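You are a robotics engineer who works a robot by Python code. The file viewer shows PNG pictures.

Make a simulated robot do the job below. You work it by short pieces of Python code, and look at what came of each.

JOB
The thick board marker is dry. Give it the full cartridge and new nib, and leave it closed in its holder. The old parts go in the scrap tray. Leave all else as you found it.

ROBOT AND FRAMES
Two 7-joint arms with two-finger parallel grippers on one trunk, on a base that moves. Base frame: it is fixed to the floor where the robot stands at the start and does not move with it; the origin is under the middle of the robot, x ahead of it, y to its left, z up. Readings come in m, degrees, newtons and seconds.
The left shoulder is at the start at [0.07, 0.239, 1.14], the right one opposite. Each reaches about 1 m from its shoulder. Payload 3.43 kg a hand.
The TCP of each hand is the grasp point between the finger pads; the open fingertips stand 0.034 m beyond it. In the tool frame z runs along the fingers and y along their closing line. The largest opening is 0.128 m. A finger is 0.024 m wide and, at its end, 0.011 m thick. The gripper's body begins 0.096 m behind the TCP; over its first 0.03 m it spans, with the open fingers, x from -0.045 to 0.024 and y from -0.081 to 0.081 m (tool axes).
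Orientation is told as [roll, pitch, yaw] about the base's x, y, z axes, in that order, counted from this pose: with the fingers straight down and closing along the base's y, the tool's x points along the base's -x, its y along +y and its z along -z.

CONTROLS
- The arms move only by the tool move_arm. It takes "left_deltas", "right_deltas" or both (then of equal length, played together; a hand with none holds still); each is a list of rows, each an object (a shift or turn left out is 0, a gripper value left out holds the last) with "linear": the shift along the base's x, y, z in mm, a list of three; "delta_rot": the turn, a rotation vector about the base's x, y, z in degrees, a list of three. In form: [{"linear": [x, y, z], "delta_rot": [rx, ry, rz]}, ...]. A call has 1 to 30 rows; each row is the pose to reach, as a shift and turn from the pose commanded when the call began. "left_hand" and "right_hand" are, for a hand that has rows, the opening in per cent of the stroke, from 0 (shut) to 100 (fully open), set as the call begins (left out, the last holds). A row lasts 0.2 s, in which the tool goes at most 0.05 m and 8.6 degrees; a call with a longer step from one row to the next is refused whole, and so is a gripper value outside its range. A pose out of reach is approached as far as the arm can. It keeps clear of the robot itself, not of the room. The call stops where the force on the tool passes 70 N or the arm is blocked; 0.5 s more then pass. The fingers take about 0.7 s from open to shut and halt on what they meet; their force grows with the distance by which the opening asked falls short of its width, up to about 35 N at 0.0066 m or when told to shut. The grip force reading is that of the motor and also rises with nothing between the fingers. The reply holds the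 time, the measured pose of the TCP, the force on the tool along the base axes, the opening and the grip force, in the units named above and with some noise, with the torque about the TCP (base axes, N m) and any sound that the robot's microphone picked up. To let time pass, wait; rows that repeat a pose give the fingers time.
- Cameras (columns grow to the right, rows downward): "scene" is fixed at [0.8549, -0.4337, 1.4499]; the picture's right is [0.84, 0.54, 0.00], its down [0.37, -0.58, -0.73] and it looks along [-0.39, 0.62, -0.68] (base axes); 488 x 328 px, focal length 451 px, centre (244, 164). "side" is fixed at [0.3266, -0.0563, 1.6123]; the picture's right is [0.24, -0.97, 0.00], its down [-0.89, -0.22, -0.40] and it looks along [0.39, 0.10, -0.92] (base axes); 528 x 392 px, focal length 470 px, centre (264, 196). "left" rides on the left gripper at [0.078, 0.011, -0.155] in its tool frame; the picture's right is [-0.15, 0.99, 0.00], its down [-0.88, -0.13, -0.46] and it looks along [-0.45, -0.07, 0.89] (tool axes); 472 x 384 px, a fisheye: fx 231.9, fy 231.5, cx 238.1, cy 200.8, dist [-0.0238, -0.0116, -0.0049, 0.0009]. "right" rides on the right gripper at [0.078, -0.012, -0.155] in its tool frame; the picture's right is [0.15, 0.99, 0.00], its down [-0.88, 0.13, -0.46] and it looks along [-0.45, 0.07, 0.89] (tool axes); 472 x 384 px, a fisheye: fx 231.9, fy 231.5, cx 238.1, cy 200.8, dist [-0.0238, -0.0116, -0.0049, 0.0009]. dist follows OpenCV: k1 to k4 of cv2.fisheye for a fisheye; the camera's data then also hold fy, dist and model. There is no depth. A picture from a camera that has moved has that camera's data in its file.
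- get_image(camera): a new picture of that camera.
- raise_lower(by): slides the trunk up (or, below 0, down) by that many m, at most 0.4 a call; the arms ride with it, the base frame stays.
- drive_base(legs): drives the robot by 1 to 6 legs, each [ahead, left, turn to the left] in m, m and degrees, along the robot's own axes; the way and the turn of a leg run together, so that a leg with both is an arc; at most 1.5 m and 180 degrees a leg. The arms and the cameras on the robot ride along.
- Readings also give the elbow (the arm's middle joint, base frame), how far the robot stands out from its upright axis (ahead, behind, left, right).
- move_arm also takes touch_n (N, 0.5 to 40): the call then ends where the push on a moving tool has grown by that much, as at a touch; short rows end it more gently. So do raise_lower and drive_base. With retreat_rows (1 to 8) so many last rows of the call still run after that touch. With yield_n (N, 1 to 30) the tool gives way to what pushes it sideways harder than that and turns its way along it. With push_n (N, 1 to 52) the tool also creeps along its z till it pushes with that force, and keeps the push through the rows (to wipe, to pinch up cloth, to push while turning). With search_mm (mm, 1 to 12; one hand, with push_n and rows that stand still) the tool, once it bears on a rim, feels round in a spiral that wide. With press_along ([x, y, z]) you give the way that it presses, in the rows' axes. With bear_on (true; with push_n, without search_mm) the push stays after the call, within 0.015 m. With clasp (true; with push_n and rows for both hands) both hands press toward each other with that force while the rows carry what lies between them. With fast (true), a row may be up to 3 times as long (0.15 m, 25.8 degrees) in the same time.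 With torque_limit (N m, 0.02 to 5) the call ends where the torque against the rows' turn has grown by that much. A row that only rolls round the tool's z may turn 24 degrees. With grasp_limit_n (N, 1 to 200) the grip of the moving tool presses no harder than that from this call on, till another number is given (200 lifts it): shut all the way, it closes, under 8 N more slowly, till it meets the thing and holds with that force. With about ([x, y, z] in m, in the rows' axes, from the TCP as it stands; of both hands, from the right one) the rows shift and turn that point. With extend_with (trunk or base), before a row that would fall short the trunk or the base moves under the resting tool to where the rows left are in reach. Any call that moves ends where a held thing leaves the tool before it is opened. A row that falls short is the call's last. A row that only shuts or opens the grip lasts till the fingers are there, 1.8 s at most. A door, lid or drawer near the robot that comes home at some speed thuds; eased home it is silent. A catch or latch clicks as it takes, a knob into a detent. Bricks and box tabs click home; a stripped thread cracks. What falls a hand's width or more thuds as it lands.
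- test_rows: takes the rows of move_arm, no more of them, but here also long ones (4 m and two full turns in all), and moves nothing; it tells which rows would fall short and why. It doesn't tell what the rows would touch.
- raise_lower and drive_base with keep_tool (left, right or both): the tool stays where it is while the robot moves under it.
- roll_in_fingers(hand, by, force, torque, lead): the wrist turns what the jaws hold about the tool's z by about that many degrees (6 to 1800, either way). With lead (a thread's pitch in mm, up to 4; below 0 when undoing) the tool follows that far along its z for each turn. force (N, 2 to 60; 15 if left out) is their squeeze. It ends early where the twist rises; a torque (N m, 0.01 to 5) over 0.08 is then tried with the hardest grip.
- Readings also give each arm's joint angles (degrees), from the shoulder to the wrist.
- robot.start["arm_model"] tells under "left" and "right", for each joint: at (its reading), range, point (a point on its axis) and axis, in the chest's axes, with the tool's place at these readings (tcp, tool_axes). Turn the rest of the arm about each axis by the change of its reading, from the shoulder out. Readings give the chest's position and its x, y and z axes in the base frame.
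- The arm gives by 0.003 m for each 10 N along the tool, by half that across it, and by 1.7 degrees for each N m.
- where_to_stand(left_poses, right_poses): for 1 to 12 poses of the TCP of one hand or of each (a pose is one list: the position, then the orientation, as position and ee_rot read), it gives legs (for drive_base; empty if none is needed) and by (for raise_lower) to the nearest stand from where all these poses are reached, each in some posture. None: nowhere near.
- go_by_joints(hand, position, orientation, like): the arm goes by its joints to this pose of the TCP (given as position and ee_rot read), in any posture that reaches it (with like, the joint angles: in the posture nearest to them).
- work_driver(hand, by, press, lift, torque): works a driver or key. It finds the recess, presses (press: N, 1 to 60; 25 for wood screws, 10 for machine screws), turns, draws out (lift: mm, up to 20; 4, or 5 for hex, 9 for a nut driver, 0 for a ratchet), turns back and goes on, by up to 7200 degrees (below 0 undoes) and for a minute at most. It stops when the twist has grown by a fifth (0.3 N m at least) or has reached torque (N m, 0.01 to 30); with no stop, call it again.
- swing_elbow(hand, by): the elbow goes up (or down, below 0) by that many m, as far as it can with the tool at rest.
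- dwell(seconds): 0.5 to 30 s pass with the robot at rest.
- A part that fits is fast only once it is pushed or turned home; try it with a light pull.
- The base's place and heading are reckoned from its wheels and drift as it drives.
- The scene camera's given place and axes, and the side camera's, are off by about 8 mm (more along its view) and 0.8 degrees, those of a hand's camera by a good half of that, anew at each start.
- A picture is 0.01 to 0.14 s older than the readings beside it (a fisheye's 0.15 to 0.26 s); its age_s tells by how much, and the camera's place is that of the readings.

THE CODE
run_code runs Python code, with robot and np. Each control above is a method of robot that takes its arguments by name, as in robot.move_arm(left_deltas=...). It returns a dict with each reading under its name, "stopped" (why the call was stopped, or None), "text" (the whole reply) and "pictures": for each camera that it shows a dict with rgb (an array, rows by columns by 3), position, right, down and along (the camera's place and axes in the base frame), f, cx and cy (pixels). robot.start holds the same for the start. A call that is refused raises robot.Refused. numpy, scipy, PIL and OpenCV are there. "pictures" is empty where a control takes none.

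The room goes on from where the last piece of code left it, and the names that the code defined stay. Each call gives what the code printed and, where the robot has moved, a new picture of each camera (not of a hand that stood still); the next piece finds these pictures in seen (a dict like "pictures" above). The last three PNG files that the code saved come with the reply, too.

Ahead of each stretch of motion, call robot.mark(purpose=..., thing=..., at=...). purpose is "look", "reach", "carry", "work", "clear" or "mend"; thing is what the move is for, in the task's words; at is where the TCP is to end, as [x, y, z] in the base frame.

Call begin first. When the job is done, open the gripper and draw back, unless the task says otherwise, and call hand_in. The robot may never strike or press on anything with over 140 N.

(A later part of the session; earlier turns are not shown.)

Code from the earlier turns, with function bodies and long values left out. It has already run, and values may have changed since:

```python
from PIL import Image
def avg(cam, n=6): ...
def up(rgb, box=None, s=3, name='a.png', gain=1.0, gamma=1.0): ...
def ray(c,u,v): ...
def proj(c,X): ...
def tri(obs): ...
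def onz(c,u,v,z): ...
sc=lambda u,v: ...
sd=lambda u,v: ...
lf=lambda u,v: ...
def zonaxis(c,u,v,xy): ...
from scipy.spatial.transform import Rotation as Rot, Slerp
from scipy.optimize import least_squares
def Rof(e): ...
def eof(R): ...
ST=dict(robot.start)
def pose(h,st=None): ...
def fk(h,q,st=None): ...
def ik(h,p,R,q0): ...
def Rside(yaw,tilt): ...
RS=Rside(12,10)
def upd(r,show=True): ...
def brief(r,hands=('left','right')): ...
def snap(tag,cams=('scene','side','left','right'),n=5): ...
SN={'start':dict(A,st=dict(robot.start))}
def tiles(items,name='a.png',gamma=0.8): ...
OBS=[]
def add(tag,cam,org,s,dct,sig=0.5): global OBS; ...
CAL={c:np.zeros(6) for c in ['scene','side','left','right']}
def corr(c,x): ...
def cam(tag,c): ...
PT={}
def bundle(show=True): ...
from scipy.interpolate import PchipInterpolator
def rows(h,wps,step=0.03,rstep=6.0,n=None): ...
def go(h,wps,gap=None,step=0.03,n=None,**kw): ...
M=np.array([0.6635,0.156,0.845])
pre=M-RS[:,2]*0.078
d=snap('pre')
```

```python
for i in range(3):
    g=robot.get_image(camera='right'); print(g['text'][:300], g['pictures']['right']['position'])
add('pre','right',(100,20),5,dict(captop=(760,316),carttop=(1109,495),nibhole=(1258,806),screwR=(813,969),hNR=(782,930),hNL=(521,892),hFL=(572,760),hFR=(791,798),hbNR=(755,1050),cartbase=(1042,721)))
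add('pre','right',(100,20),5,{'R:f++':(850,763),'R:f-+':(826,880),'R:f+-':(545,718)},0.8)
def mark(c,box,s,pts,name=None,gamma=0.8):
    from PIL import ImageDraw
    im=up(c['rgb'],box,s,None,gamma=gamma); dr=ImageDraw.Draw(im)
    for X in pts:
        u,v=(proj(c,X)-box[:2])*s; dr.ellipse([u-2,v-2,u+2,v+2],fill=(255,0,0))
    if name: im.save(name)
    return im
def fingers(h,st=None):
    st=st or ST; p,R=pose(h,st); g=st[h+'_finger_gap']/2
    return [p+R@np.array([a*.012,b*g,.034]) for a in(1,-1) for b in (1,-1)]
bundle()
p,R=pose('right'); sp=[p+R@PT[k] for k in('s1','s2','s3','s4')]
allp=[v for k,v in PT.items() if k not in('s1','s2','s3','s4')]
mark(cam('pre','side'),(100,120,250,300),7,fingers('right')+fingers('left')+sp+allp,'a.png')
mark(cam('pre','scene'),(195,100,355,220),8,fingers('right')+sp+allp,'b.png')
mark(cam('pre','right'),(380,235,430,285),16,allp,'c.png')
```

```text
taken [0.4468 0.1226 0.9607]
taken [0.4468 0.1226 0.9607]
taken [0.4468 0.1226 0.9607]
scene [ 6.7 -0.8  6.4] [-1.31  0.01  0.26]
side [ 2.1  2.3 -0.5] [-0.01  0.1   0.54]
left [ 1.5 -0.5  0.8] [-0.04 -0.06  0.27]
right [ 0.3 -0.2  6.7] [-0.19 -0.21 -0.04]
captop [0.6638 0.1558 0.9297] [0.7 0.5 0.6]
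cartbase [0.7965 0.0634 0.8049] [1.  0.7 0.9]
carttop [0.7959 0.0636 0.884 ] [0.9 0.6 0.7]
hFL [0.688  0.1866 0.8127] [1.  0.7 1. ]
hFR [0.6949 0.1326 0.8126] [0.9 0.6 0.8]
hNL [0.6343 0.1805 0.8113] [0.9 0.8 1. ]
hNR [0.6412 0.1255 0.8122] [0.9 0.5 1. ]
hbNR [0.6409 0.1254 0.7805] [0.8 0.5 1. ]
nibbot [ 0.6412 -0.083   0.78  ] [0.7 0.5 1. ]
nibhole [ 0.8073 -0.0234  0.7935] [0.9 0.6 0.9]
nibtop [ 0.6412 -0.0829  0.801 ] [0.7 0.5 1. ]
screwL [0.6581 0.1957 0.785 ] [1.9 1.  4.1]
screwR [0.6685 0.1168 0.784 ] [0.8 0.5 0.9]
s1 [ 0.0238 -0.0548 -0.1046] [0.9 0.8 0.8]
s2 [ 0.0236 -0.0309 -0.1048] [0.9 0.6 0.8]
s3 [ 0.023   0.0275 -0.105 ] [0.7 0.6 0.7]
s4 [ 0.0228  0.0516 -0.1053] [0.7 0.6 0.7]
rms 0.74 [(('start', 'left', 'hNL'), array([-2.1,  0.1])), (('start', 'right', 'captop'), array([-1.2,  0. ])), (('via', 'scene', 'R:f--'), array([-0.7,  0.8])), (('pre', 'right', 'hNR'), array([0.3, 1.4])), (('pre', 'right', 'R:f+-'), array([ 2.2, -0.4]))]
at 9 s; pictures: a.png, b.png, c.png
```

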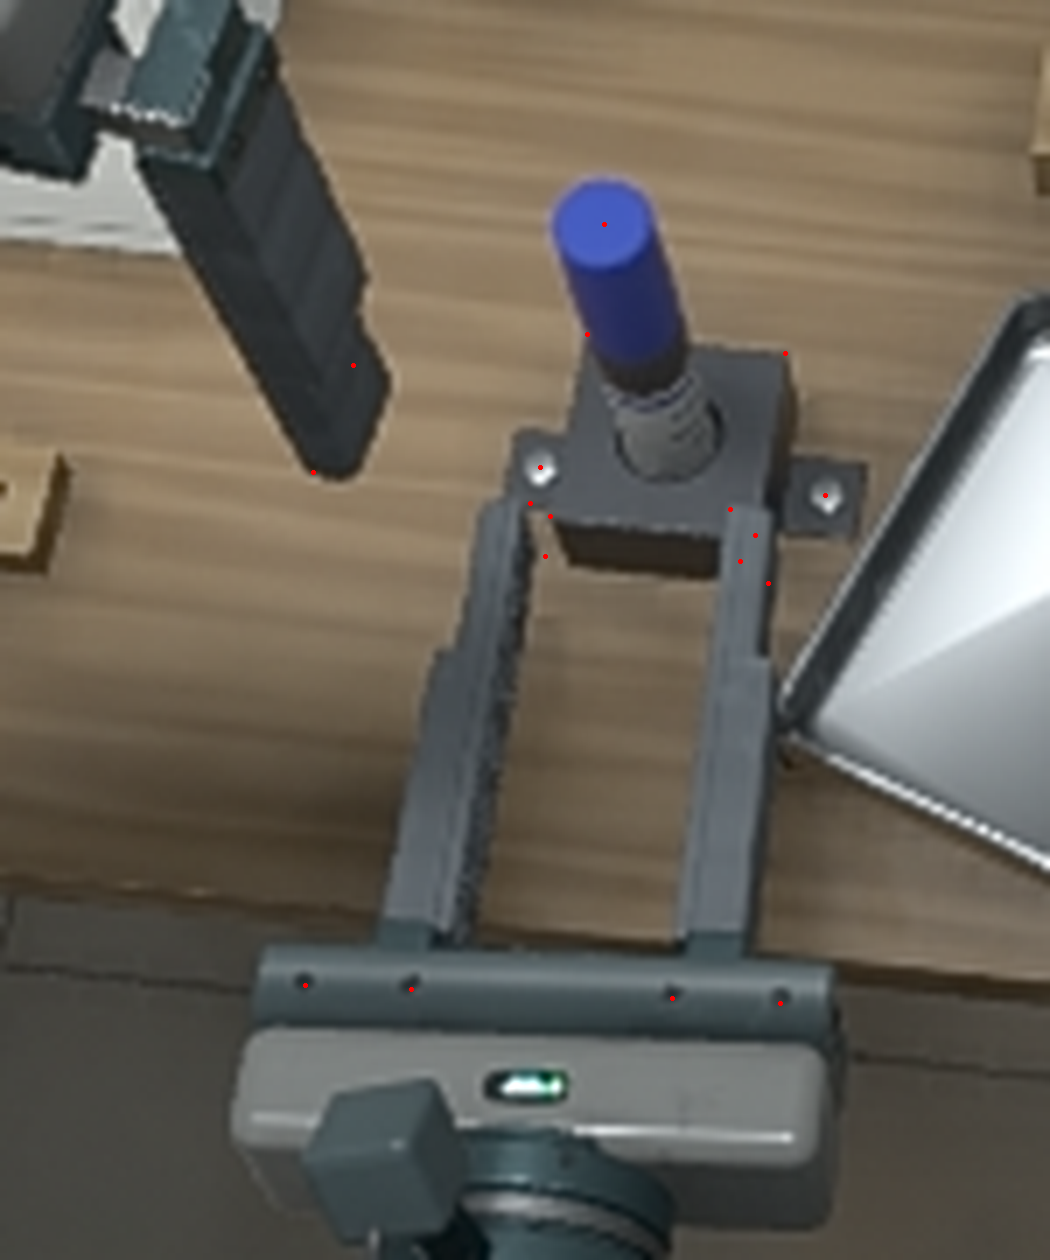

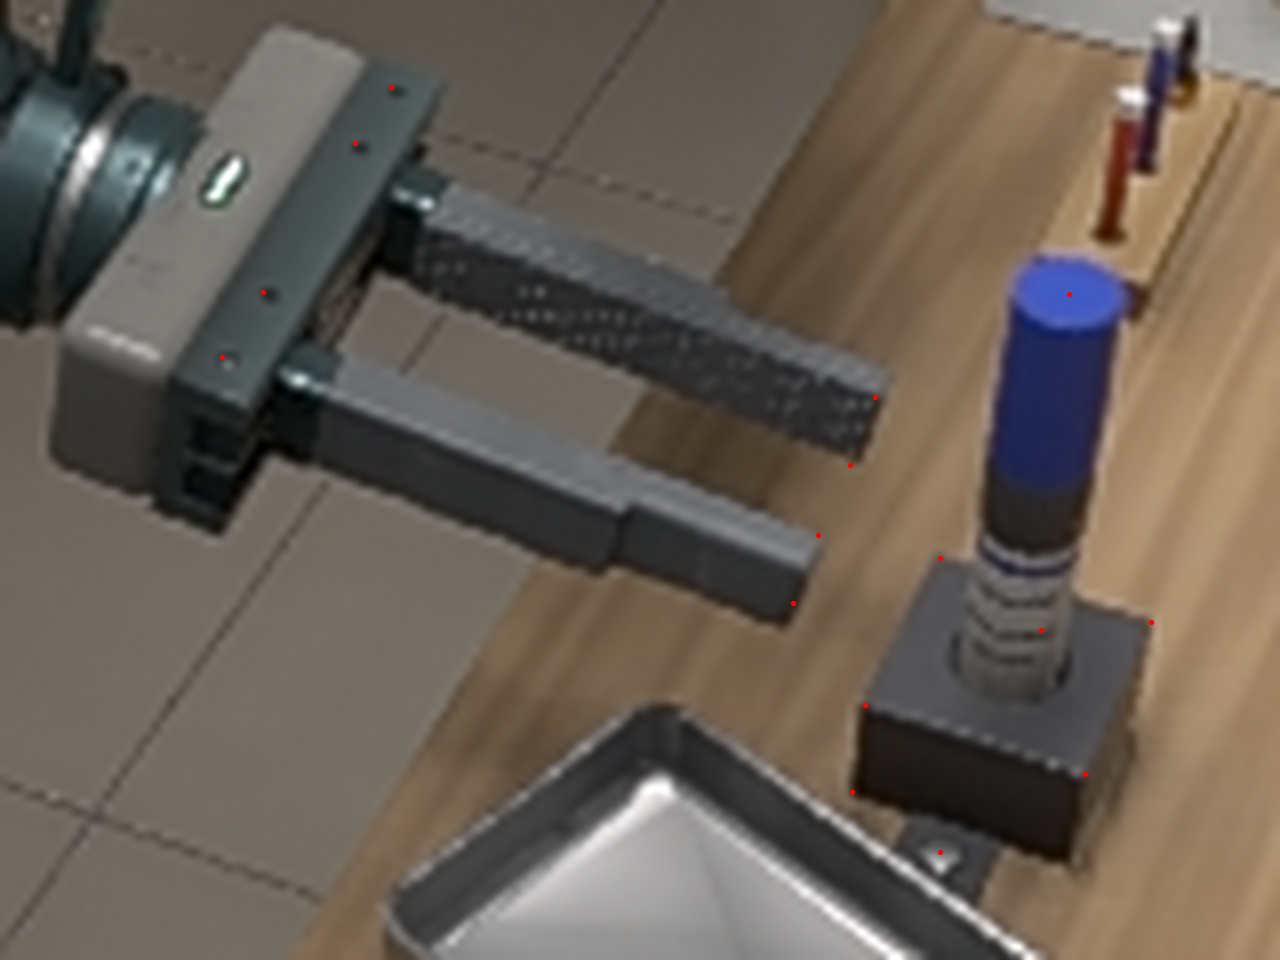

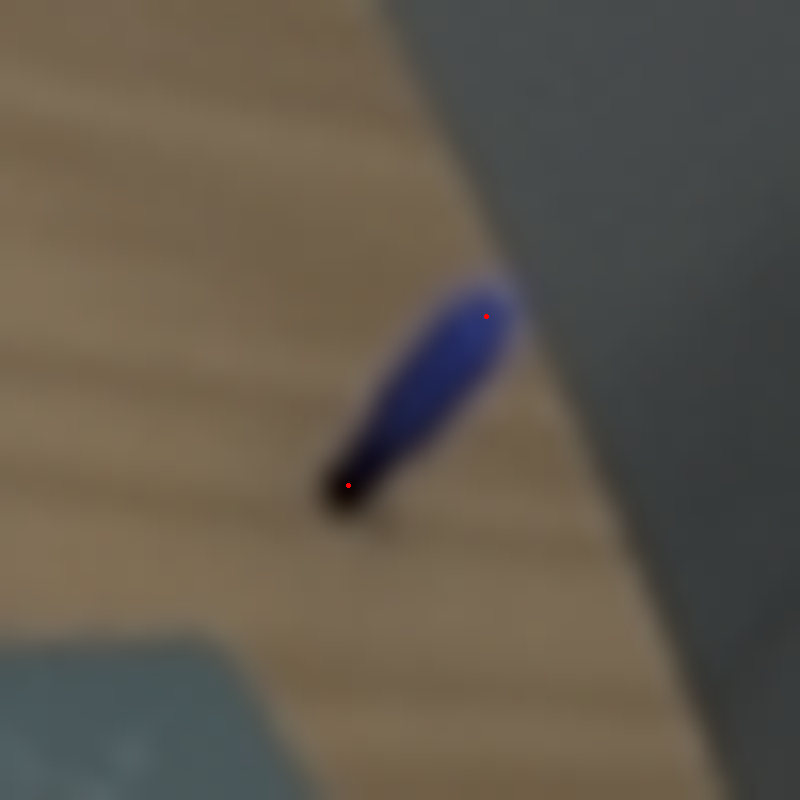

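```python
add('pre','side',(100,120),7,{'R:s1':(304,980),'R:s2':(411,983),'R:s3':(673,993),'R:s4':(782,997)})
add('pre','scene',(195,100),8,{'R:s1':(396,91),'R:s2':(361,148),'R:s3':(269,295),'R:s4':(227,361),'R:f+-':(882,398),'R:f--':(860,460),'R:f++':(823,537)})
add('pre','right',(380,235),16,dict(nibtop=(483,318),nibbot=(342,497)))
import inspect
def bundle(show=True):
    names=sorted({o[2] for o in OBS if ':' not in o[2]}); tn=sorted({o[2][2:] for o in OBS if ':' in o[2] and o[2][2]!='f'})
    for n in names:
        if n not in PT: PT[n]=tri([(cam(o[0],o[1]),o[3],o[4]) for o in OBS if o[2]==n])[0]
    cs=list(CAL); al=names+tn
    x0=np.r_[np.concatenate([CAL[c] for c in cs]),np.concatenate([PT[n] for n in al])]
    def f(x):
        C={c:x[6*i:6*i+6] for i,c in enumerate(cs)}; Pp={n:x[24+3*i:27+3*i] for i,n in enumerate(al)}
        cache={}; res=[]
        for tag,c,n,u,v,sg in OBS:
            if (tag,c) not in cache: cache[tag,c]=corr(SN[tag][c],C[c])
            if ':' in n:
                h={'L':'left','R':'right'}[n[0]]; st=SN[tag]['st']
                if (tag,h,0) not in cache: cache[tag,h,0]=pose(h,st)
                p,R=cache[tag,h,0]
                if n[2]=='f': q=np.array([0.012*(1 if n[3]=='+' else -1),st[h+'_finger_gap']/2*(1 if n[4]=='+' else -1),0.034])
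                else: q=Pp[n[2:]]
                X=p+R@q
            else: X=Pp[n]
            res+=list((proj(cache[tag,c],X)-[u,v])/sg)
        for c in cs:
            k=1 if c in('scene','side') else .55
            res+=list(C[c][:3]/(np.array([.005,.005,.008])*k))+list(C[c][3:]/np.radians(0.5*k))
        m=np.array([1,-1,1])
        res+=list((Pp['s1']-m*Pp['s4'])/1e-4)+list((Pp['s2']-m*Pp['s3'])/1e-4)
        return np.array(res)
    s=least_squares(f,x0,x_scale=0.003)
    s=least_squares(f,s.x,x_scale=0.003,loss='soft_l1',f_scale=1.5)
    cov=np.linalg.pinv(s.jac.T@s.jac); sdv=np.sqrt(np.diag(cov))
    for i,c in enumerate(cs):
        CAL[c]=s.x[6*i:6*i+6]
        if show: print(c,(CAL[c][:3]*1000).round(1),np.degrees(CAL[c][3:]).round(2))
    for i,n in enumerate(al):
        PT[n]=s.x[24+3*i:27+3*i]
        if show: print(n,PT[n].round(4),(sdv[24+3*i:27+3*i]*1000).round(1))
    e=s.fun[:2*len(OBS)].reshape(-1,2)
    print('rms',np.sqrt((e**2).mean()).round(2),[(o[:3],(k*o[5]).round(1)) for o,k in zip(OBS,e) if np.linalg.norm(k)>2])
add('start','left',(80,70),4,{'L:s1':(74,878),'L:s2':(280,887),'L:s3':(986,819),'L:s4':(1235,759)})
bundle()
c=cam('pre','right'); mxy=PT['captop'][:2]; dirc=c['position'][:2]-mxy; dirc/=np.linalg.norm(dirc)
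for nm,(u,v) in {'captop':(757,334),'capbot':(715,570),'secbot':(698,672),'holder':(666,873)}.items():
    print(nm, zonaxis(c,100+u/5,20+v/5,mxy+dirc*0.012))
for a,b in [((692,310),(826,326)),((653,552),(780,570)),((641,648),(761,660)),((612,840),(726,850))]:
    X,Y=[zonaxis(c,100+u/5,20+v/5,mxy) for u,v in(a,b)]; print(np.linalg.norm(X-Y).round(4),(X+Y)/2)
p,R=pose('left',SN['start']['st'])
mark(cam('start','left'),(80,140,420,310),4,fingers('left',SN['start']['st'])+[p+R@PT[k] for k in('s1','s2','s3','s4')]+[v for k,v in PT.items() if k[0]!='s'],'a.png',gamma=0.55)
```

```text
scene [10.  -0.2  8.7] [-1.31 -0.27  0.07]
side [3.3 2.6 2.9] [-0.01  0.03  0.17]
left [ 0.2 -0.1  3.6] [ 0.11 -0.05  0.11]
right [ 2.2 -0.2  7.4] [-0.28 -0.48 -0.32]
captop [0.6628 0.1551 0.9292] [0.6 0.4 0.6]
cartbase [0.7955 0.0638 0.8048] [0.9 0.6 0.9]
carttop [0.7949 0.0641 0.8835] [0.8 0.6 0.7]
hFL [0.6868 0.1857 0.8129] [0.9 0.6 0.9]
hFR [0.6938 0.1321 0.8128] [0.8 0.5 0.8]
hNL [0.6333 0.1792 0.8117] [0.8 0.7 0.9]
hNR [0.6405 0.1246 0.8123] [0.8 0.5 1. ]
hbNR [0.6401 0.1245 0.7808] [0.7 0.5 0.8]
nibbot [ 0.6417 -0.083   0.7798] [0.6 0.5 0.8]
nibhole [ 0.8068 -0.0227  0.7935] [0.8 0.6 0.8]
nibtop [ 0.6418 -0.0829  0.8011] [0.6 0.5 0.8]
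screwL [0.657  0.1946 0.7851] [1.7 0.9 3.8]
screwR [0.6677 0.1161 0.7843] [0.7 0.5 0.9]
s1 [ 0.0232 -0.0532 -0.1042] [0.5 0.3 0.5]
s2 [ 0.0231 -0.0293 -0.1042] [0.5 0.2 0.5]
s3 [ 0.0231  0.0292 -0.1042] [0.5 0.2 0.5]
s4 [ 0.0231  0.0532 -0.1043] [0.5 0.3 0.5]
rms 0.78 [(('start', 'left', 'hNL'), array([-2.3, -0. ])), (('start', 'right', 'captop'), array([-1.1,  0.3])), (('via', 'right', 'R:f++'), array([-0.7, -1. ])), (('via', 'right', 'R:f-+'), array([-1.2,  0.5])), (('pre', 'right', 'hNR'), array([0.2, 1.8]))]
captop [0.651  0.1529 0.9271]
capbot [0.651  0.153  0.8821]
secbot [0.651  0.1529 0.8609]
holder [0.6511 0.1524 0.8131]
0.0239 [0.6622  0.1549  0.92865]
0.0246 [0.66215 0.15485 0.8799 ]
0.0241 [0.6622  0.15475 0.8596 ]
0.0253 [0.66215 0.15455 0.81265]
at 9 s; pictures: a.png
```

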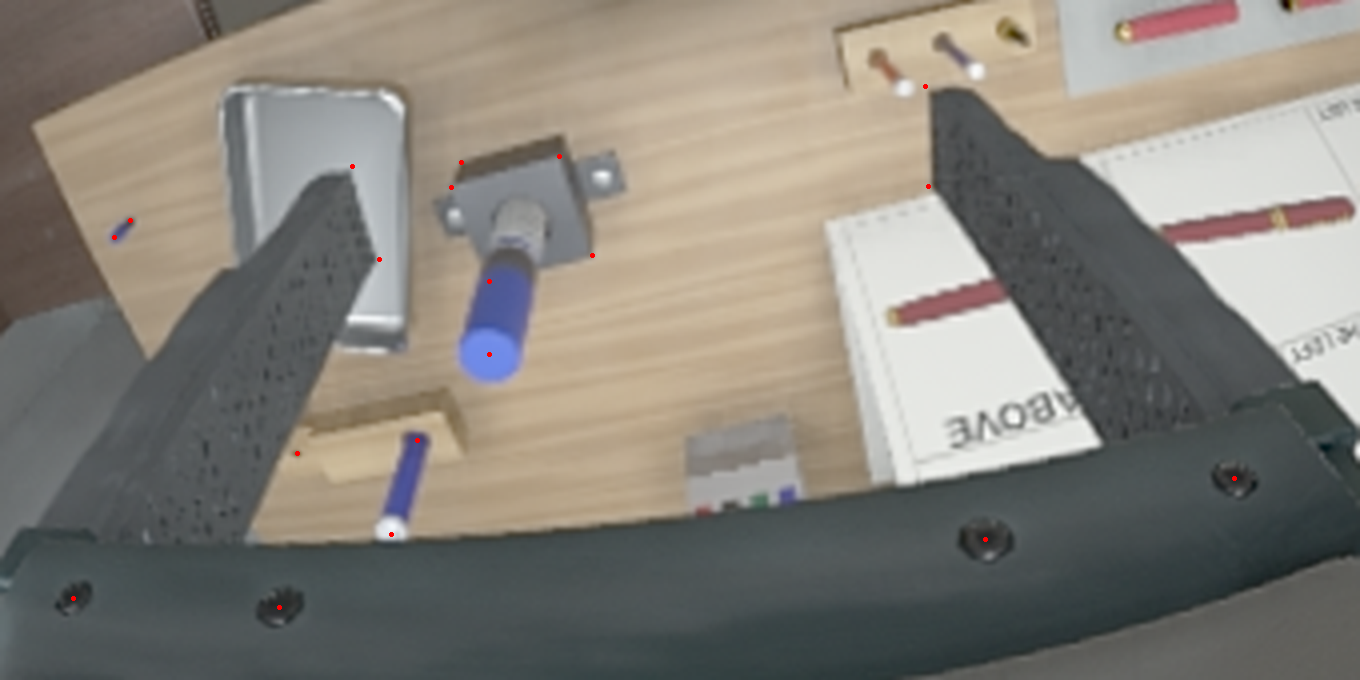

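```python
MX=np.array([0.6628,0.1550]); RL=Rof([0,0,8])
gR=np.r_[MX,0.835]-RS[:,2]*0.015
rl=rows('left',[(np.r_[MX,0.975],RL)],n=8); rr=rows('right',[(gR,RS)],n=8)
robot.mark(purpose='reach',thing='board marker barrel and cap',at=[*MX,0.975])
r=brief(robot.move_arm(left_deltas=rl,right_deltas=rr,left_hand=33))
print(gR)
d=snap('over')
mark(cam('over','right'),(140,0,360,260),5,fingers('right')+fingers('left')+[PT['captop']],'a.png')
mark(cam('over','left'),(140,90,340,280),6,fingers('right')+fingers('left')+[PT[k] for k in('captop','hFL','hFR','screwR','screwL')],'b.png')
```

```text
t 12.1 stopped: None
  left [0.6598, 0.1546, 0.9762] [0.0, 0.1, 8.0] F [0.4, 0.2, -0.5] M [0.0, -0.03, 0.01] gap 0.0419 grip 0.0
  right [0.649, 0.1531, 0.8388] [-0.4, 79.8, -168.2] F [0.2, -0.3, -0.1] M [0.0, 0.01, 0.01] gap 0.05 grip 0.0
  > left joints allow a turn about the tool's z of: [50.0, -280.0]
  > right joints allow a turn about the tool's z of: [150.0, -140.0]
[0.64835069 0.1519287  0.83760472]
at 12 s; pictures: scene, right, left, side, a.png, b.png
```

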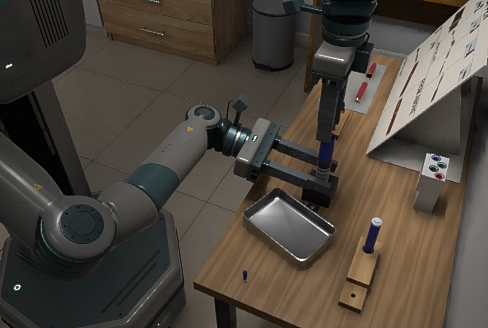

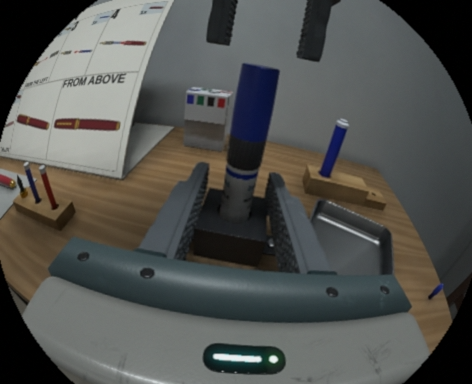

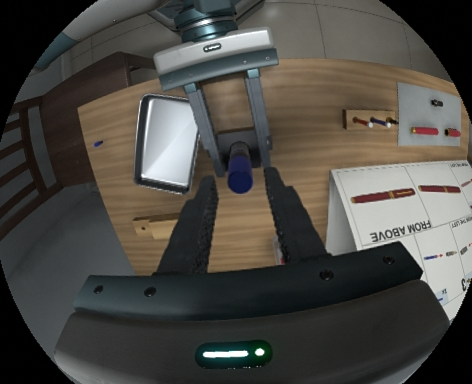

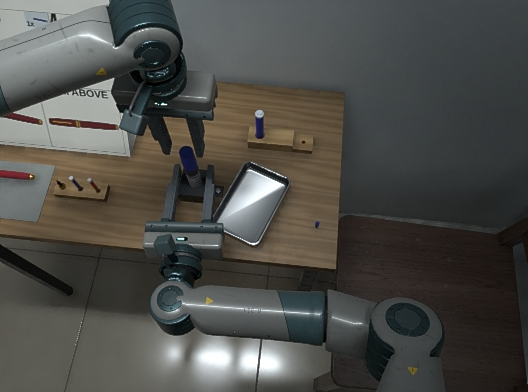

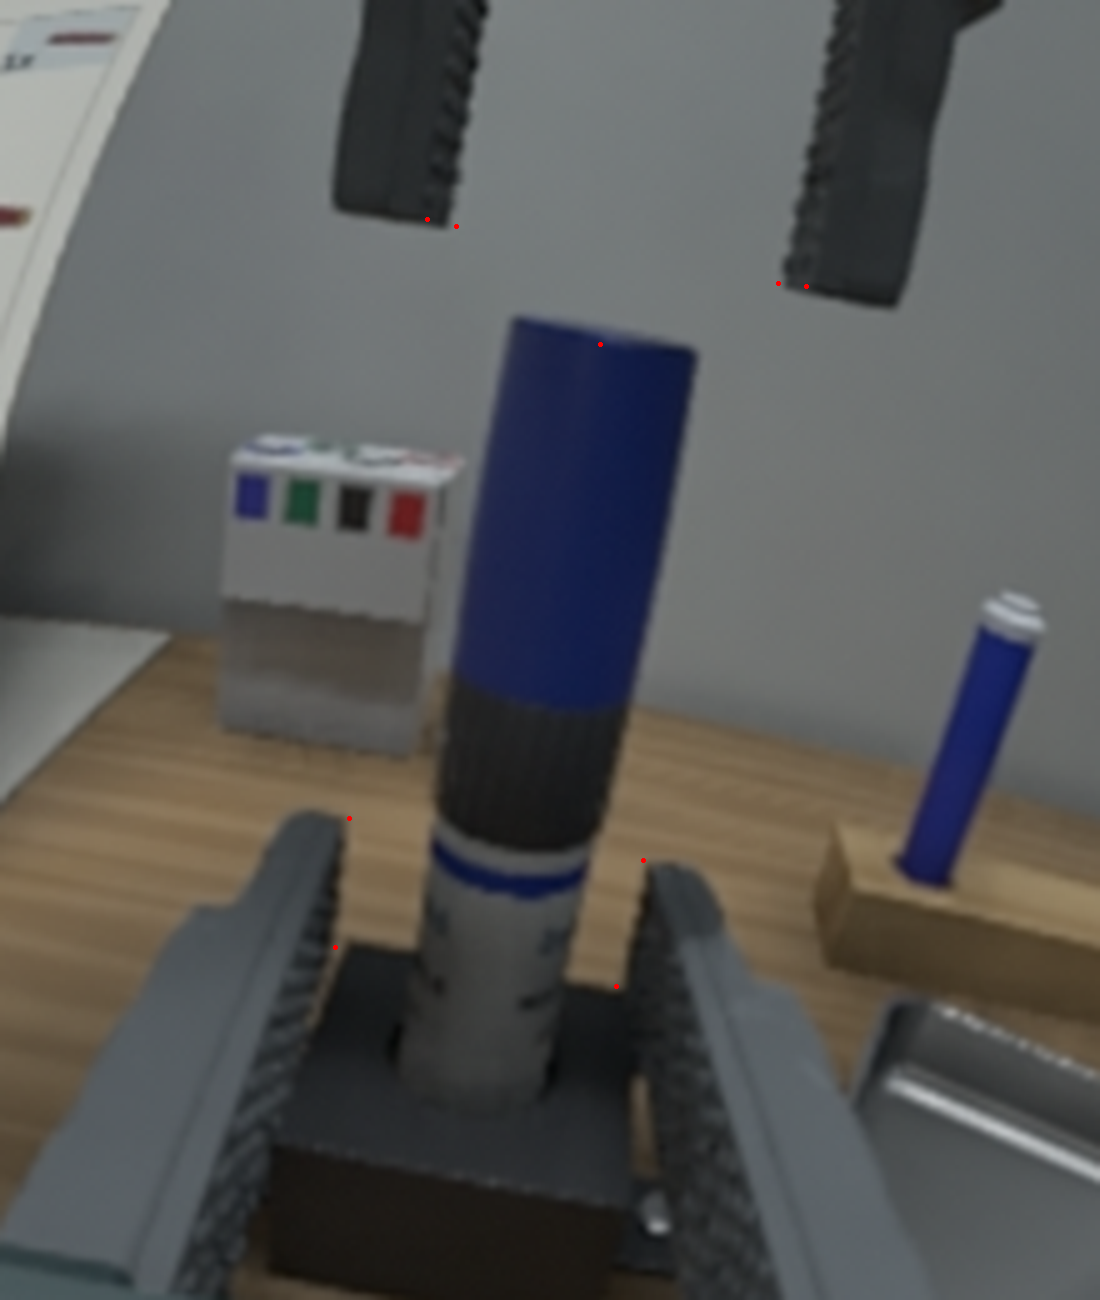

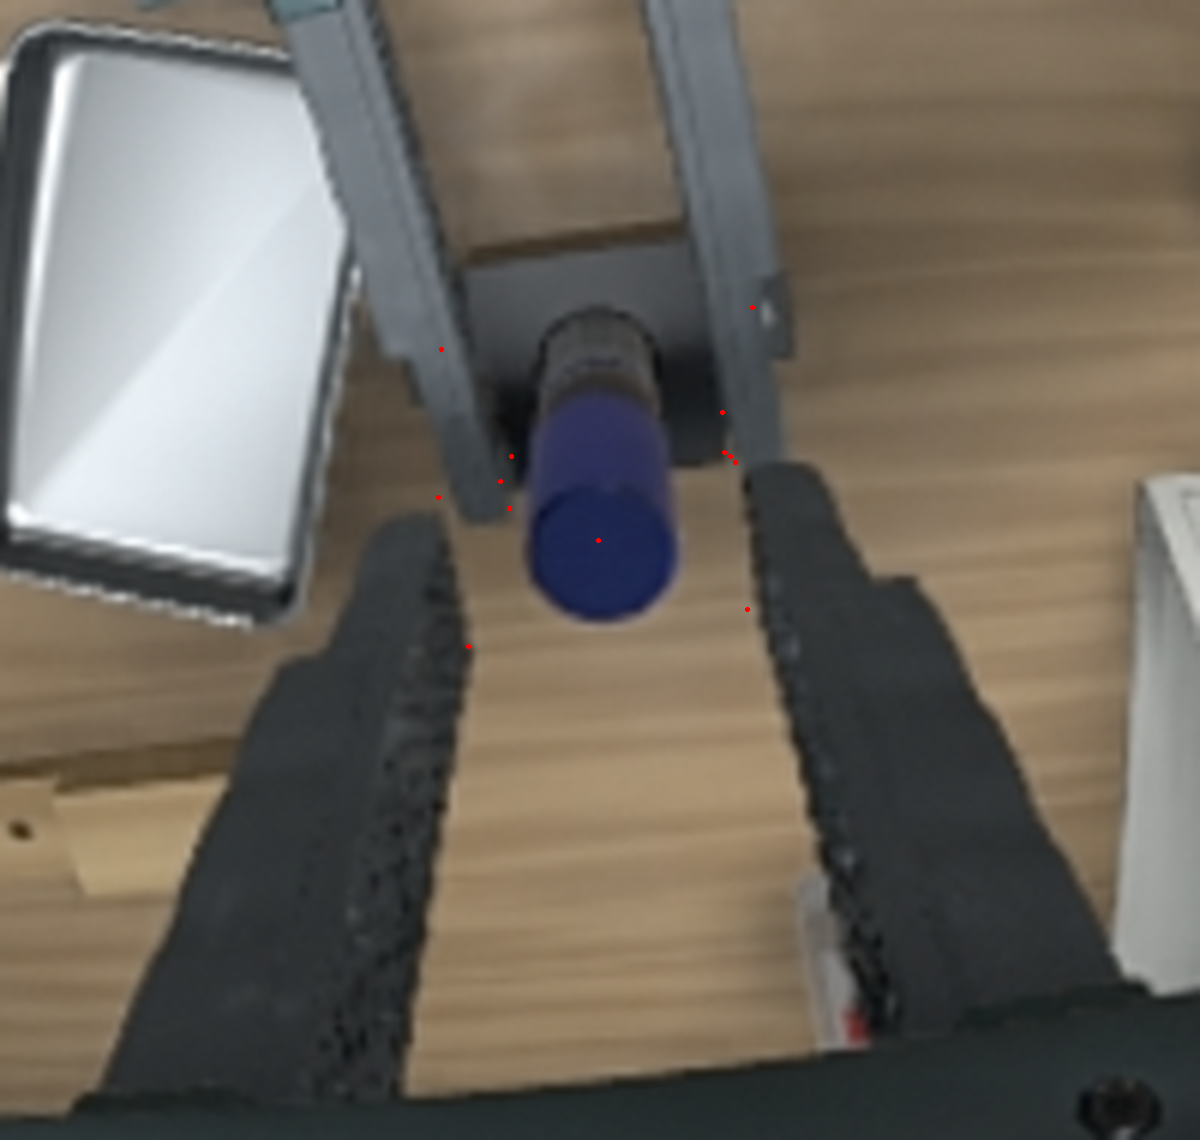

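```python
add('over','left',(140,90),6,dict(captop=(603,552),nibhole=(21,830),screwL=(768,314)))
add('over','right',(140,0),5,dict(captop=(604,335),carttop=(1019,601),screwR=(655,1215),hNL=(272,1142),hFL=(349,942),cartbase=(926,871)))
p,R=pose('right'); sp=[p+R@PT[k] for k in('s1','s2','s3','s4')]
p,R=pose('left'); sl=[p+R@PT[k] for k in('s1','s2','s3','s4')]
allp=[v for k,v in PT.items() if k not in('s1','s2','s3','s4')]
mark(cam('over','left'),(85,40,285,160),7,sp+allp,'a.png')
mark(cam('over','side'),(110,90,240,270),7,sp+sl+fingers('left')+fingers('right'),'b.png',gamma=0.6)
print(ST['chest position'],ST['chest axes'],ST['robot x, y, heading'])
for t in SN:
    for h in('left','right'):
        p,R=pose(h,SN[t]['st']); print(t,h,(R.T@(SN[t][h]['position']-p)*1000).round(2))
```

```text
[0.0046, 0.0009, 1.139] [[1.0, 0.0, -0.0045], [0.0, 1.0, -0.001], [0.0045, 0.001, 1.0]] [-0.0014, 0.0019, 0.1]
start left [  79.17    9.2  -155.96]
start right [  79.57  -10.77 -155.74]
via left [  78.57   10.4  -156.36]
via right [  77.98  -11.77 -156.54]
pre left [  80.27   10.9  -155.16]
pre right [  77.18  -11.61 -155.22]
over left [  77.79   10.29 -155.26]
over right [  77.88  -11.62 -156.08]
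at 12 s; pictures: a.png, b.png
```

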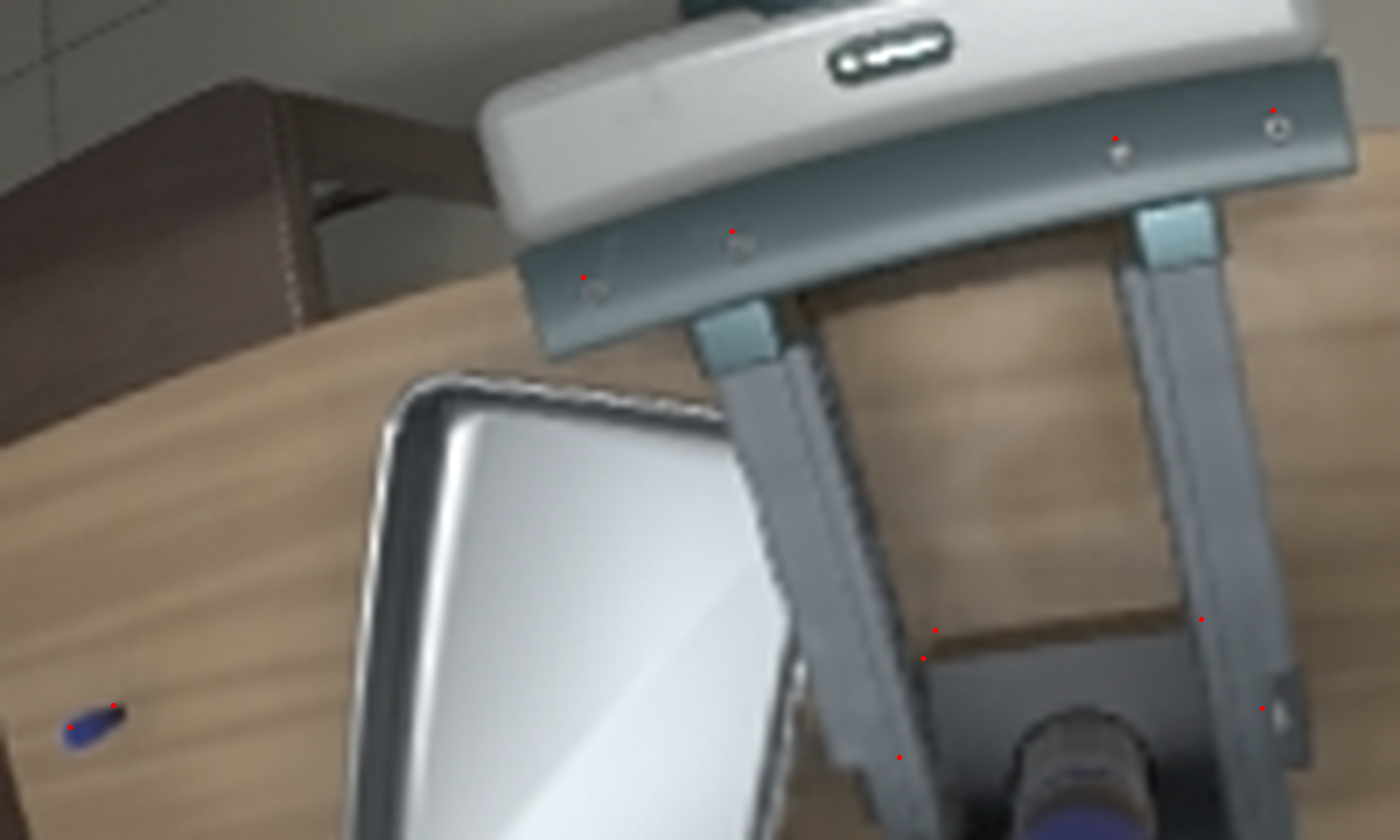

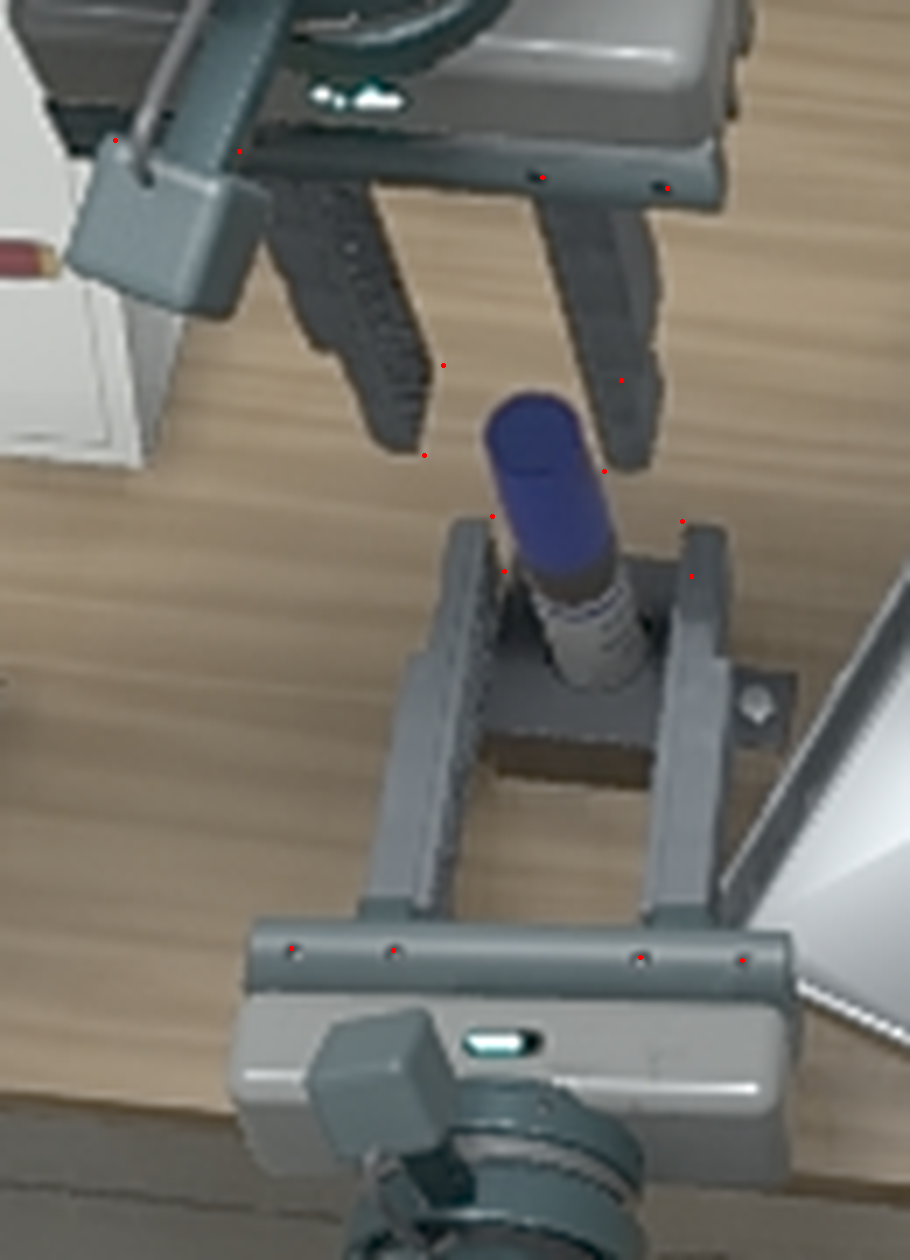

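```python
OFF={'left':np.array([78.3,10.7,-155.3])/1000,'right':np.array([78.1,-11.7,-155.3])/1000}
def camR(c):
    U,_,V=np.linalg.svd(np.c_[c['right'],c['down'],c['along']]); return U@V
CT={h:Rot.from_matrix([Rof(SN[t]['st'][h+'_ee_rot']).T@camR(SN[t][h]) for t in SN]).mean().as_matrix() for h in OFF}
for h in OFF: print(h,CT[h].round(3),[np.degrees(Rot.from_matrix(Rof(SN[t]['st'][h+'_ee_rot']).T@camR(SN[t][h])@CT[h].T).as_rotvec()).round(2) for t in SN])
def posec(h,c):
    R=camR(c)@CT[h].T; return np.array(c['position'])-R@OFF[h],R
for t in SN:
    for h in OFF: SN[t]['st'][h+'_pose']=posec(h,SN[t][h]); print(t,h,SN[t]['st'][h+'_pose'][0].round(4),eof(SN[t]['st'][h+'_pose'][1]).round(2))
def pose(h,st=None):
    if st is None or st is ST: return posec(h,robot.get_image(camera=h)['pictures'][h])
    return st[h+'_pose']
def snap(tag,cams=('scene','side','left','right'),n=5):
    d={c:avg(c,n) for c in cams}
    d['st']=dict(ST); d['st'].pop('pictures',None)
    for h in OFF: d['st'][h+'_pose']=posec(h,d[h])
    SN[tag]=d
    for h in OFF: print('   pose',h,d['st'][h+'_pose'][0].round(4),eof(d['st'][h+'_pose'][1]).round(2))
    return d
add('over','left',(85,40),7,{'R:s4':(594,290),'R:s3':(740,244),'R:s2':(1120,153),'R:s1':(1278,127),'nibtop':(77,734),'nibbot':(117,716)})
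add('over','side',(110,90),7,{'R:s1':(293,950),'R:s2':(392,953),'R:s3':(640,958),'R:s4':(742,960),'L:s2':(536,177),'L:s1':(662,187)})
OBS=[o[:5]+(1.5,) if ':f' in o[2] else o for o in OBS if o[:3]!=('start','left','hNL')]
bundle()
```

```text
left [[-0.146 -0.881 -0.451]
 [ 0.989 -0.13  -0.068]
 [ 0.001 -0.456  0.89 ]] [array([-0.12,  0.02, -0.04]), array([0.08, 0.  , 0.04]), array([ 0.11, -0.  ,  0.04]), array([-0.07, -0.02, -0.04])]
right [[ 0.147 -0.88  -0.452]
 [ 0.989  0.13   0.068]
 [-0.001 -0.457  0.89 ]] [array([-0.06, -0.04, -0.02]), array([ 0.02, -0.05, -0.  ]), array([ 0.04, -0.03,  0.  ]), array([-0.  ,  0.12,  0.02])]
start left [0.5577 0.2257 1.0626] [0.12 0.12 0.04]
start right [ 0.4763 -0.2141  1.0728] [-0.04  0.06  0.02]
via left [0.5584 0.2267 1.063 ] [-0.08  0.1  -0.04]
via right [ 0.5195 -0.0147  0.9144] [  -0.8    75.85 -158.59]
pre left [0.5584 0.2272 1.0629] [-0.11  0.1  -0.04]
pre right [0.5861 0.1389 0.8573] [   1.64   80.17 -166.72]
over left [0.6604 0.1545 0.9762] [0.07 0.08 8.04]
over right [0.6484 0.1529 0.839 ] [  -0.54   79.92 -168.34]
scene [ 6.3 -1.6  8.2] [-1.39 -0.04  0.04]
side [6.6 4.5 2.1] [ 0.09 -0.18  0.4 ]
left [-1.6 -1.   2.1] [0.15 0.12 0.08]
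right [2.3 0.1 6.1] [-0.21 -0.48 -0.22]
captop [0.6623 0.1546 0.9307] [0.7 0.3 0.8]
cartbase [0.7951 0.063  0.806 ] [1.  0.5 0.9]
carttop [0.7942 0.0633 0.8848] [0.9 0.5 0.8]
hFL [0.6863 0.1856 0.8137] [1.  0.5 1. ]
hFR [0.6936 0.1319 0.8131] [0.9 0.5 1. ]
hNL [0.6329 0.179  0.8124] [0.9 0.5 1. ]
hNR [0.6398 0.1244 0.8127] [0.9 0.5 1.1]
hbNR [0.6396 0.1244 0.7811] [0.9 0.5 1. ]
nibbot [ 0.6412 -0.0834  0.7799] [0.8 0.5 0.9]
nibhole [ 0.8064 -0.0232  0.794 ] [0.9 0.5 0.9]
nibtop [ 0.6413 -0.0831  0.8012] [0.7 0.5 0.9]
screwL [0.6569 0.1959 0.785 ] [1.6 1.3 4.5]
screwR [0.6676 0.1164 0.7845] [0.9 0.4 1. ]
s1 [ 0.0238 -0.0533 -0.1041] [0.6 0.2 0.8]
s2 [ 0.0237 -0.0293 -0.1041] [0.7 0.2 0.8]
s3 [ 0.0236  0.0293 -0.1041] [0.7 0.2 0.8]
s4 [ 0.0237  0.0533 -0.1042] [0.6 0.2 0.8]
rms 0.78 [(('start', 'left', 'carttop'), array([-0.1,  1.2])), (('start', 'left', 'screwR'), array([0.9, 0.7])), (('start', 'left', 'screwL'), array([0.9, 0.6])), (('start', 'right', 'captop'), array([-1.1,  0.2])), (('via', 'right', 'R:s4'), array([ 0. , -1.3])), (('pre', 'right', 'captop'), array([ 0.2, -1.2])), (('pre', 'right', 'hNR'), array([0.2, 1.8])), (('over', 'left', 'screwL'), array([-1.4, -0.1])), (('over', 'left', 'R:s4'), array([-0.5, -0.9])), (('over', 'left', 'R:s2'), array([ 0.4, -1. ])), (('over', 'left', 'R:s1'), array([ 0.4, -1.2])), (('over', 'left', 'nibbot'), array([-0.1, -1. ]))]
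at 12 s; pictures: none, as the robot has not moved
```

```python
MX=np.array([0.6624,0.1546])
gR=np.r_[MX,0.8355]-RS[:,2]*0.015
rl=rows('left',[(np.r_[MX,0.931],RL)],n=5); rr=rows('right',[(gR,RS)],n=2); rr+= [rr[-1]]*3
robot.mark(purpose='reach',thing='board marker barrel and cap',at=[*MX,0.931])
r=brief(robot.move_arm(left_deltas=rl,right_deltas=rr,right_hand=0))
d=snap('g1')
mark(cam('g1','right'),(140,0,360,260),4,fingers('right')+fingers('left')+[PT['captop']],'a.png')
mark(cam('g1','left'),(140,120,340,300),5,fingers('left')+[PT['captop']],'b.png',gamma=0.6)
```

```text
t 13.6 stopped: None
  left [0.6613, 0.1551, 0.9308] [0.0, 0.1, 8.0] F [-0.3, 1.2, -0.7] M [0.02, 0.0, 0.03] gap 0.0419 grip 0.1
  right [0.6504, 0.1521, 0.8396] [-0.3, 79.9, -168.1] F [0.5, 0.3, 3.6] M [0.03, -0.02, 0.0] gap 0.0226 grip 35.1
  > left joints allow a turn about the tool's z of: [50.0, -280.0]
  > right joints allow a turn about the tool's z of: [160.0, -140.0]
   pose left [0.6614 0.1548 0.932 ] [0.   0.2  8.07]
   pose right [0.6497 0.1507 0.8381] [-5.0000e-02  8.0010e+01 -1.6787e+02]
at 14 s; pictures: scene, right, left, side, a.png, b.png
```

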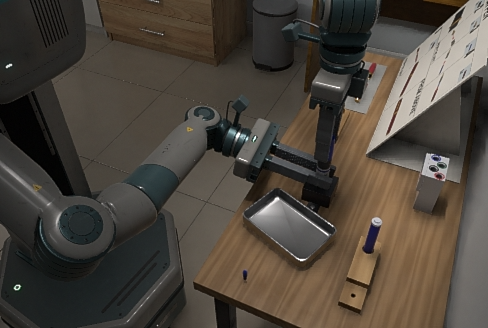

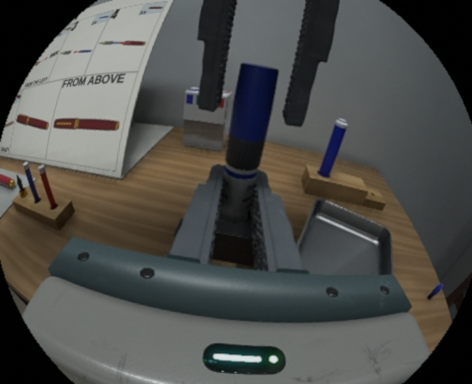

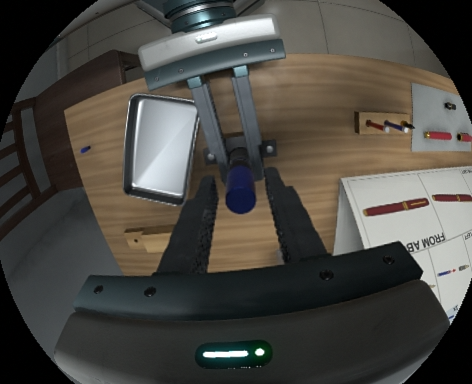

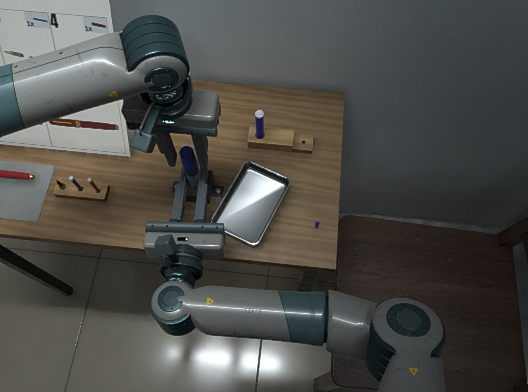

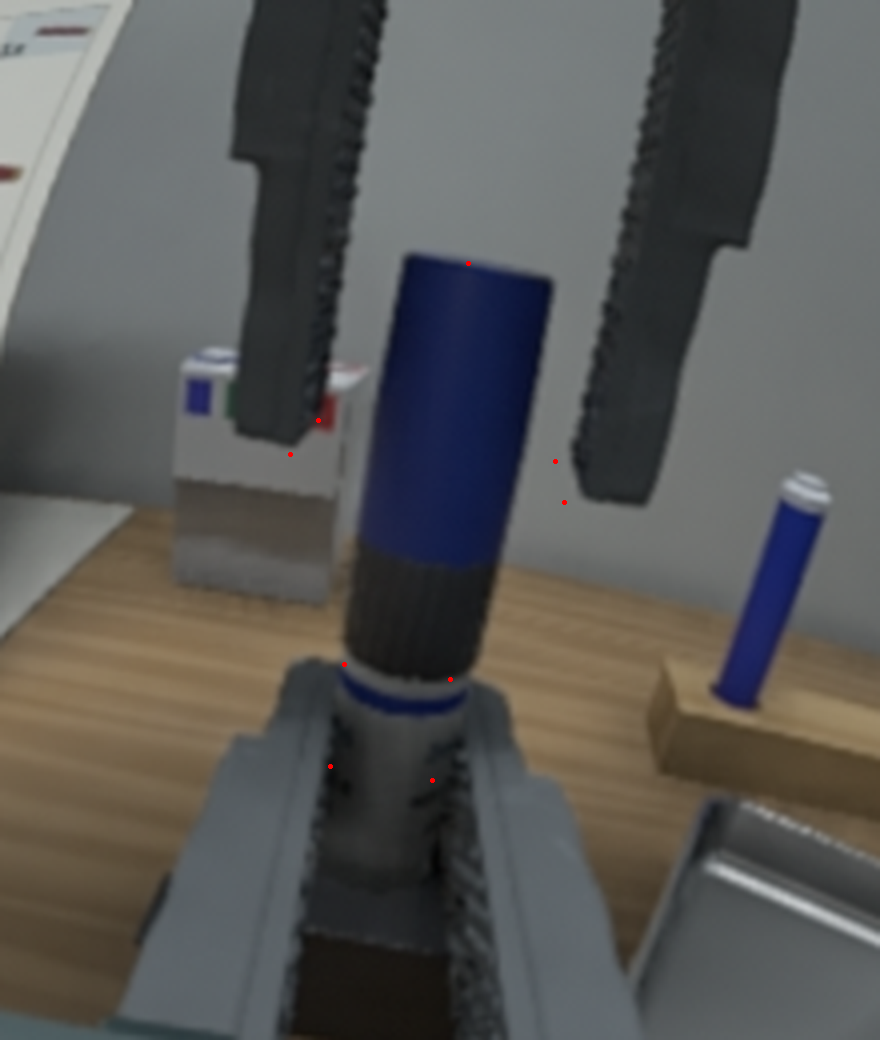

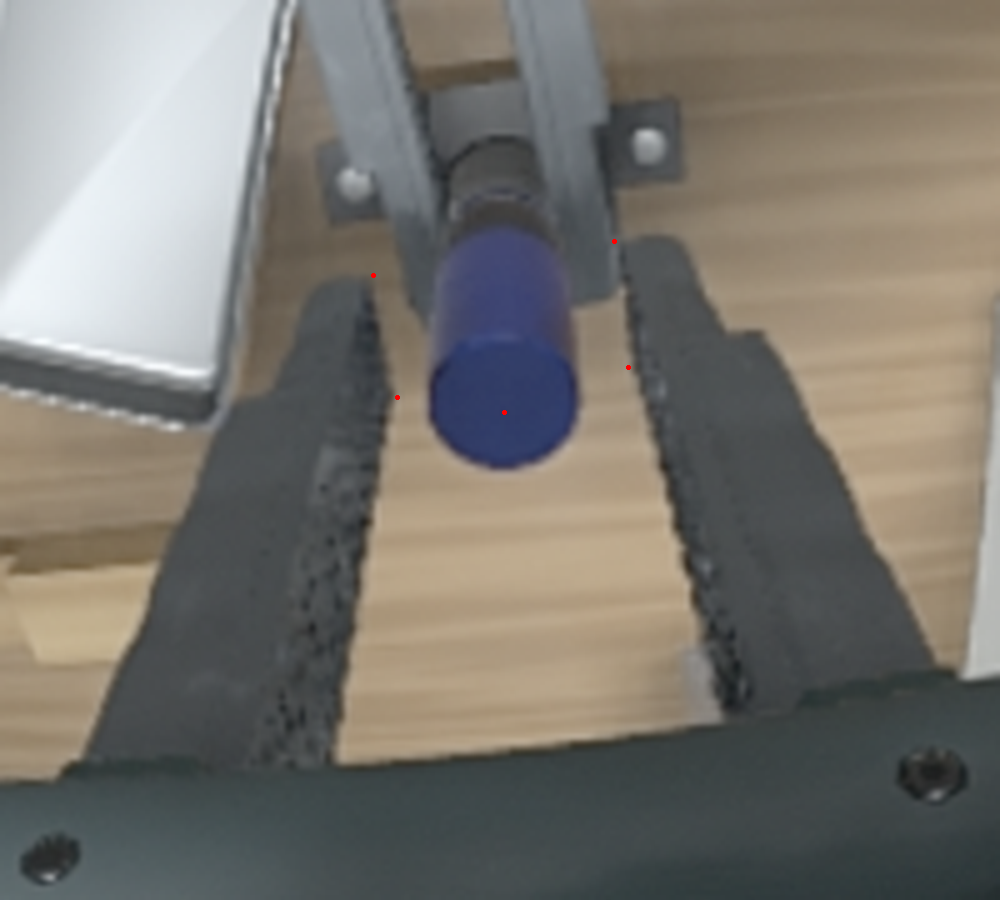

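```python
def fuse(h,st,c):
    p1,R1=posec(h,c); p2,R2=np.array(st[h+'_position'],float),Rof(st[h+'_ee_rot'])
    return (p1+p2)/2, Rot.from_matrix([R1,R2]).mean(weights=[1,2]).as_matrix()
def setcam(d,h):
    p,R=d['st'][h+'_pose']=fuse(h,d['st'],d[h]); c=d[h]=dict(d[h])
    c['position']=p+R@OFF[h]; c['right'],c['down'],c['along']=(R@CT[h]).T
for t in SN:
    for h in OFF: setcam(SN[t],h)
def pose(h,st=None):
    if st is None or st is ST: return fuse(h,ST,robot.get_image(camera=h)['pictures'][h])
    return st[h+'_pose']
def snap(tag,cams=('scene','side','left','right'),n=5):
    d={c:avg(c,n) for c in cams}
    d['st']=dict(ST); d['st'].pop('pictures',None)
    for h in OFF: setcam(d,h)
    SN[tag]=d
    for h in OFF: print('   pose',h,d['st'][h+'_pose'][0].round(4),eof(d['st'][h+'_pose'][1]).round(2))
    return d
Z=lambda *zs:[dict(linear=[0,0,float(z)]) for z in zs]
robot.mark(purpose='work',thing='marker cap',at=[*MX,0.986])
r=brief(robot.move_arm(left_deltas=Z(0),left_hand=0))
CAPGRIP=pose('left'); print(CAPGRIP[0])
d=snap('capheld')
r=brief(robot.move_arm(left_deltas=Z(4,8,13,18,23,28),touch_n=38))
d=snap('cap1')
up(d['right']['rgb'],(140,0,360,260),4,'a.png',gamma=0.7)
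```

```text
t 14.4 stopped: None
  left [0.6614, 0.1533, 0.9318] [0.0, 0.2, 8.0] F [-1.3, 0.6, -0.3] M [0.06, 0.07, -0.02] gap 0.0244 grip 34.8
  right [0.6505, 0.1521, 0.8396] [0.2, 79.8, -167.7] F [0.7, 1.3, 3.3] M [-0.02, 0.03, 0.01] gap 0.0226 grip 35.4
  > left_mean force: [-0.78, -0.17, -0.23]
  > right_mean force: [0.34, 0.93, 2.83]
  > left joints allow a turn about the tool's z of: [50.0, -280.0]
[0.66173651 0.15384042 0.93188452]
   pose left [0.6617 0.1538 0.9319] [0.02 0.21 8.01]
   pose right [0.6497 0.1526 0.8392] [ 9.0000e-02  7.9800e+01 -1.6776e+02]
t 16.2 stopped: None
  left [0.6613, 0.1537, 0.9577] [-0.3, -0.2, 7.9] F [0.0, 0.8, -0.4] M [-0.01, 0.03, 0.02] gap 0.0244 grip 34.6
  right [0.6501, 0.1516, 0.8396] [-0.5, 79.8, -168.3] F [-0.2, 1.1, 2.4] M [0.02, -0.06, 0.03] gap 0.0226 grip 35.1
  > left joints allow a turn about the tool's z of: [50.0, -280.0]
  > heard: pop
   pose left [0.6612 0.1541 0.9577] [-0.22 -0.2   7.92]
   pose right [0.649  0.1516 0.8386] [  -0.38   79.85 -168.15]
at 16 s; pictures: scene, left, side, a.png
```

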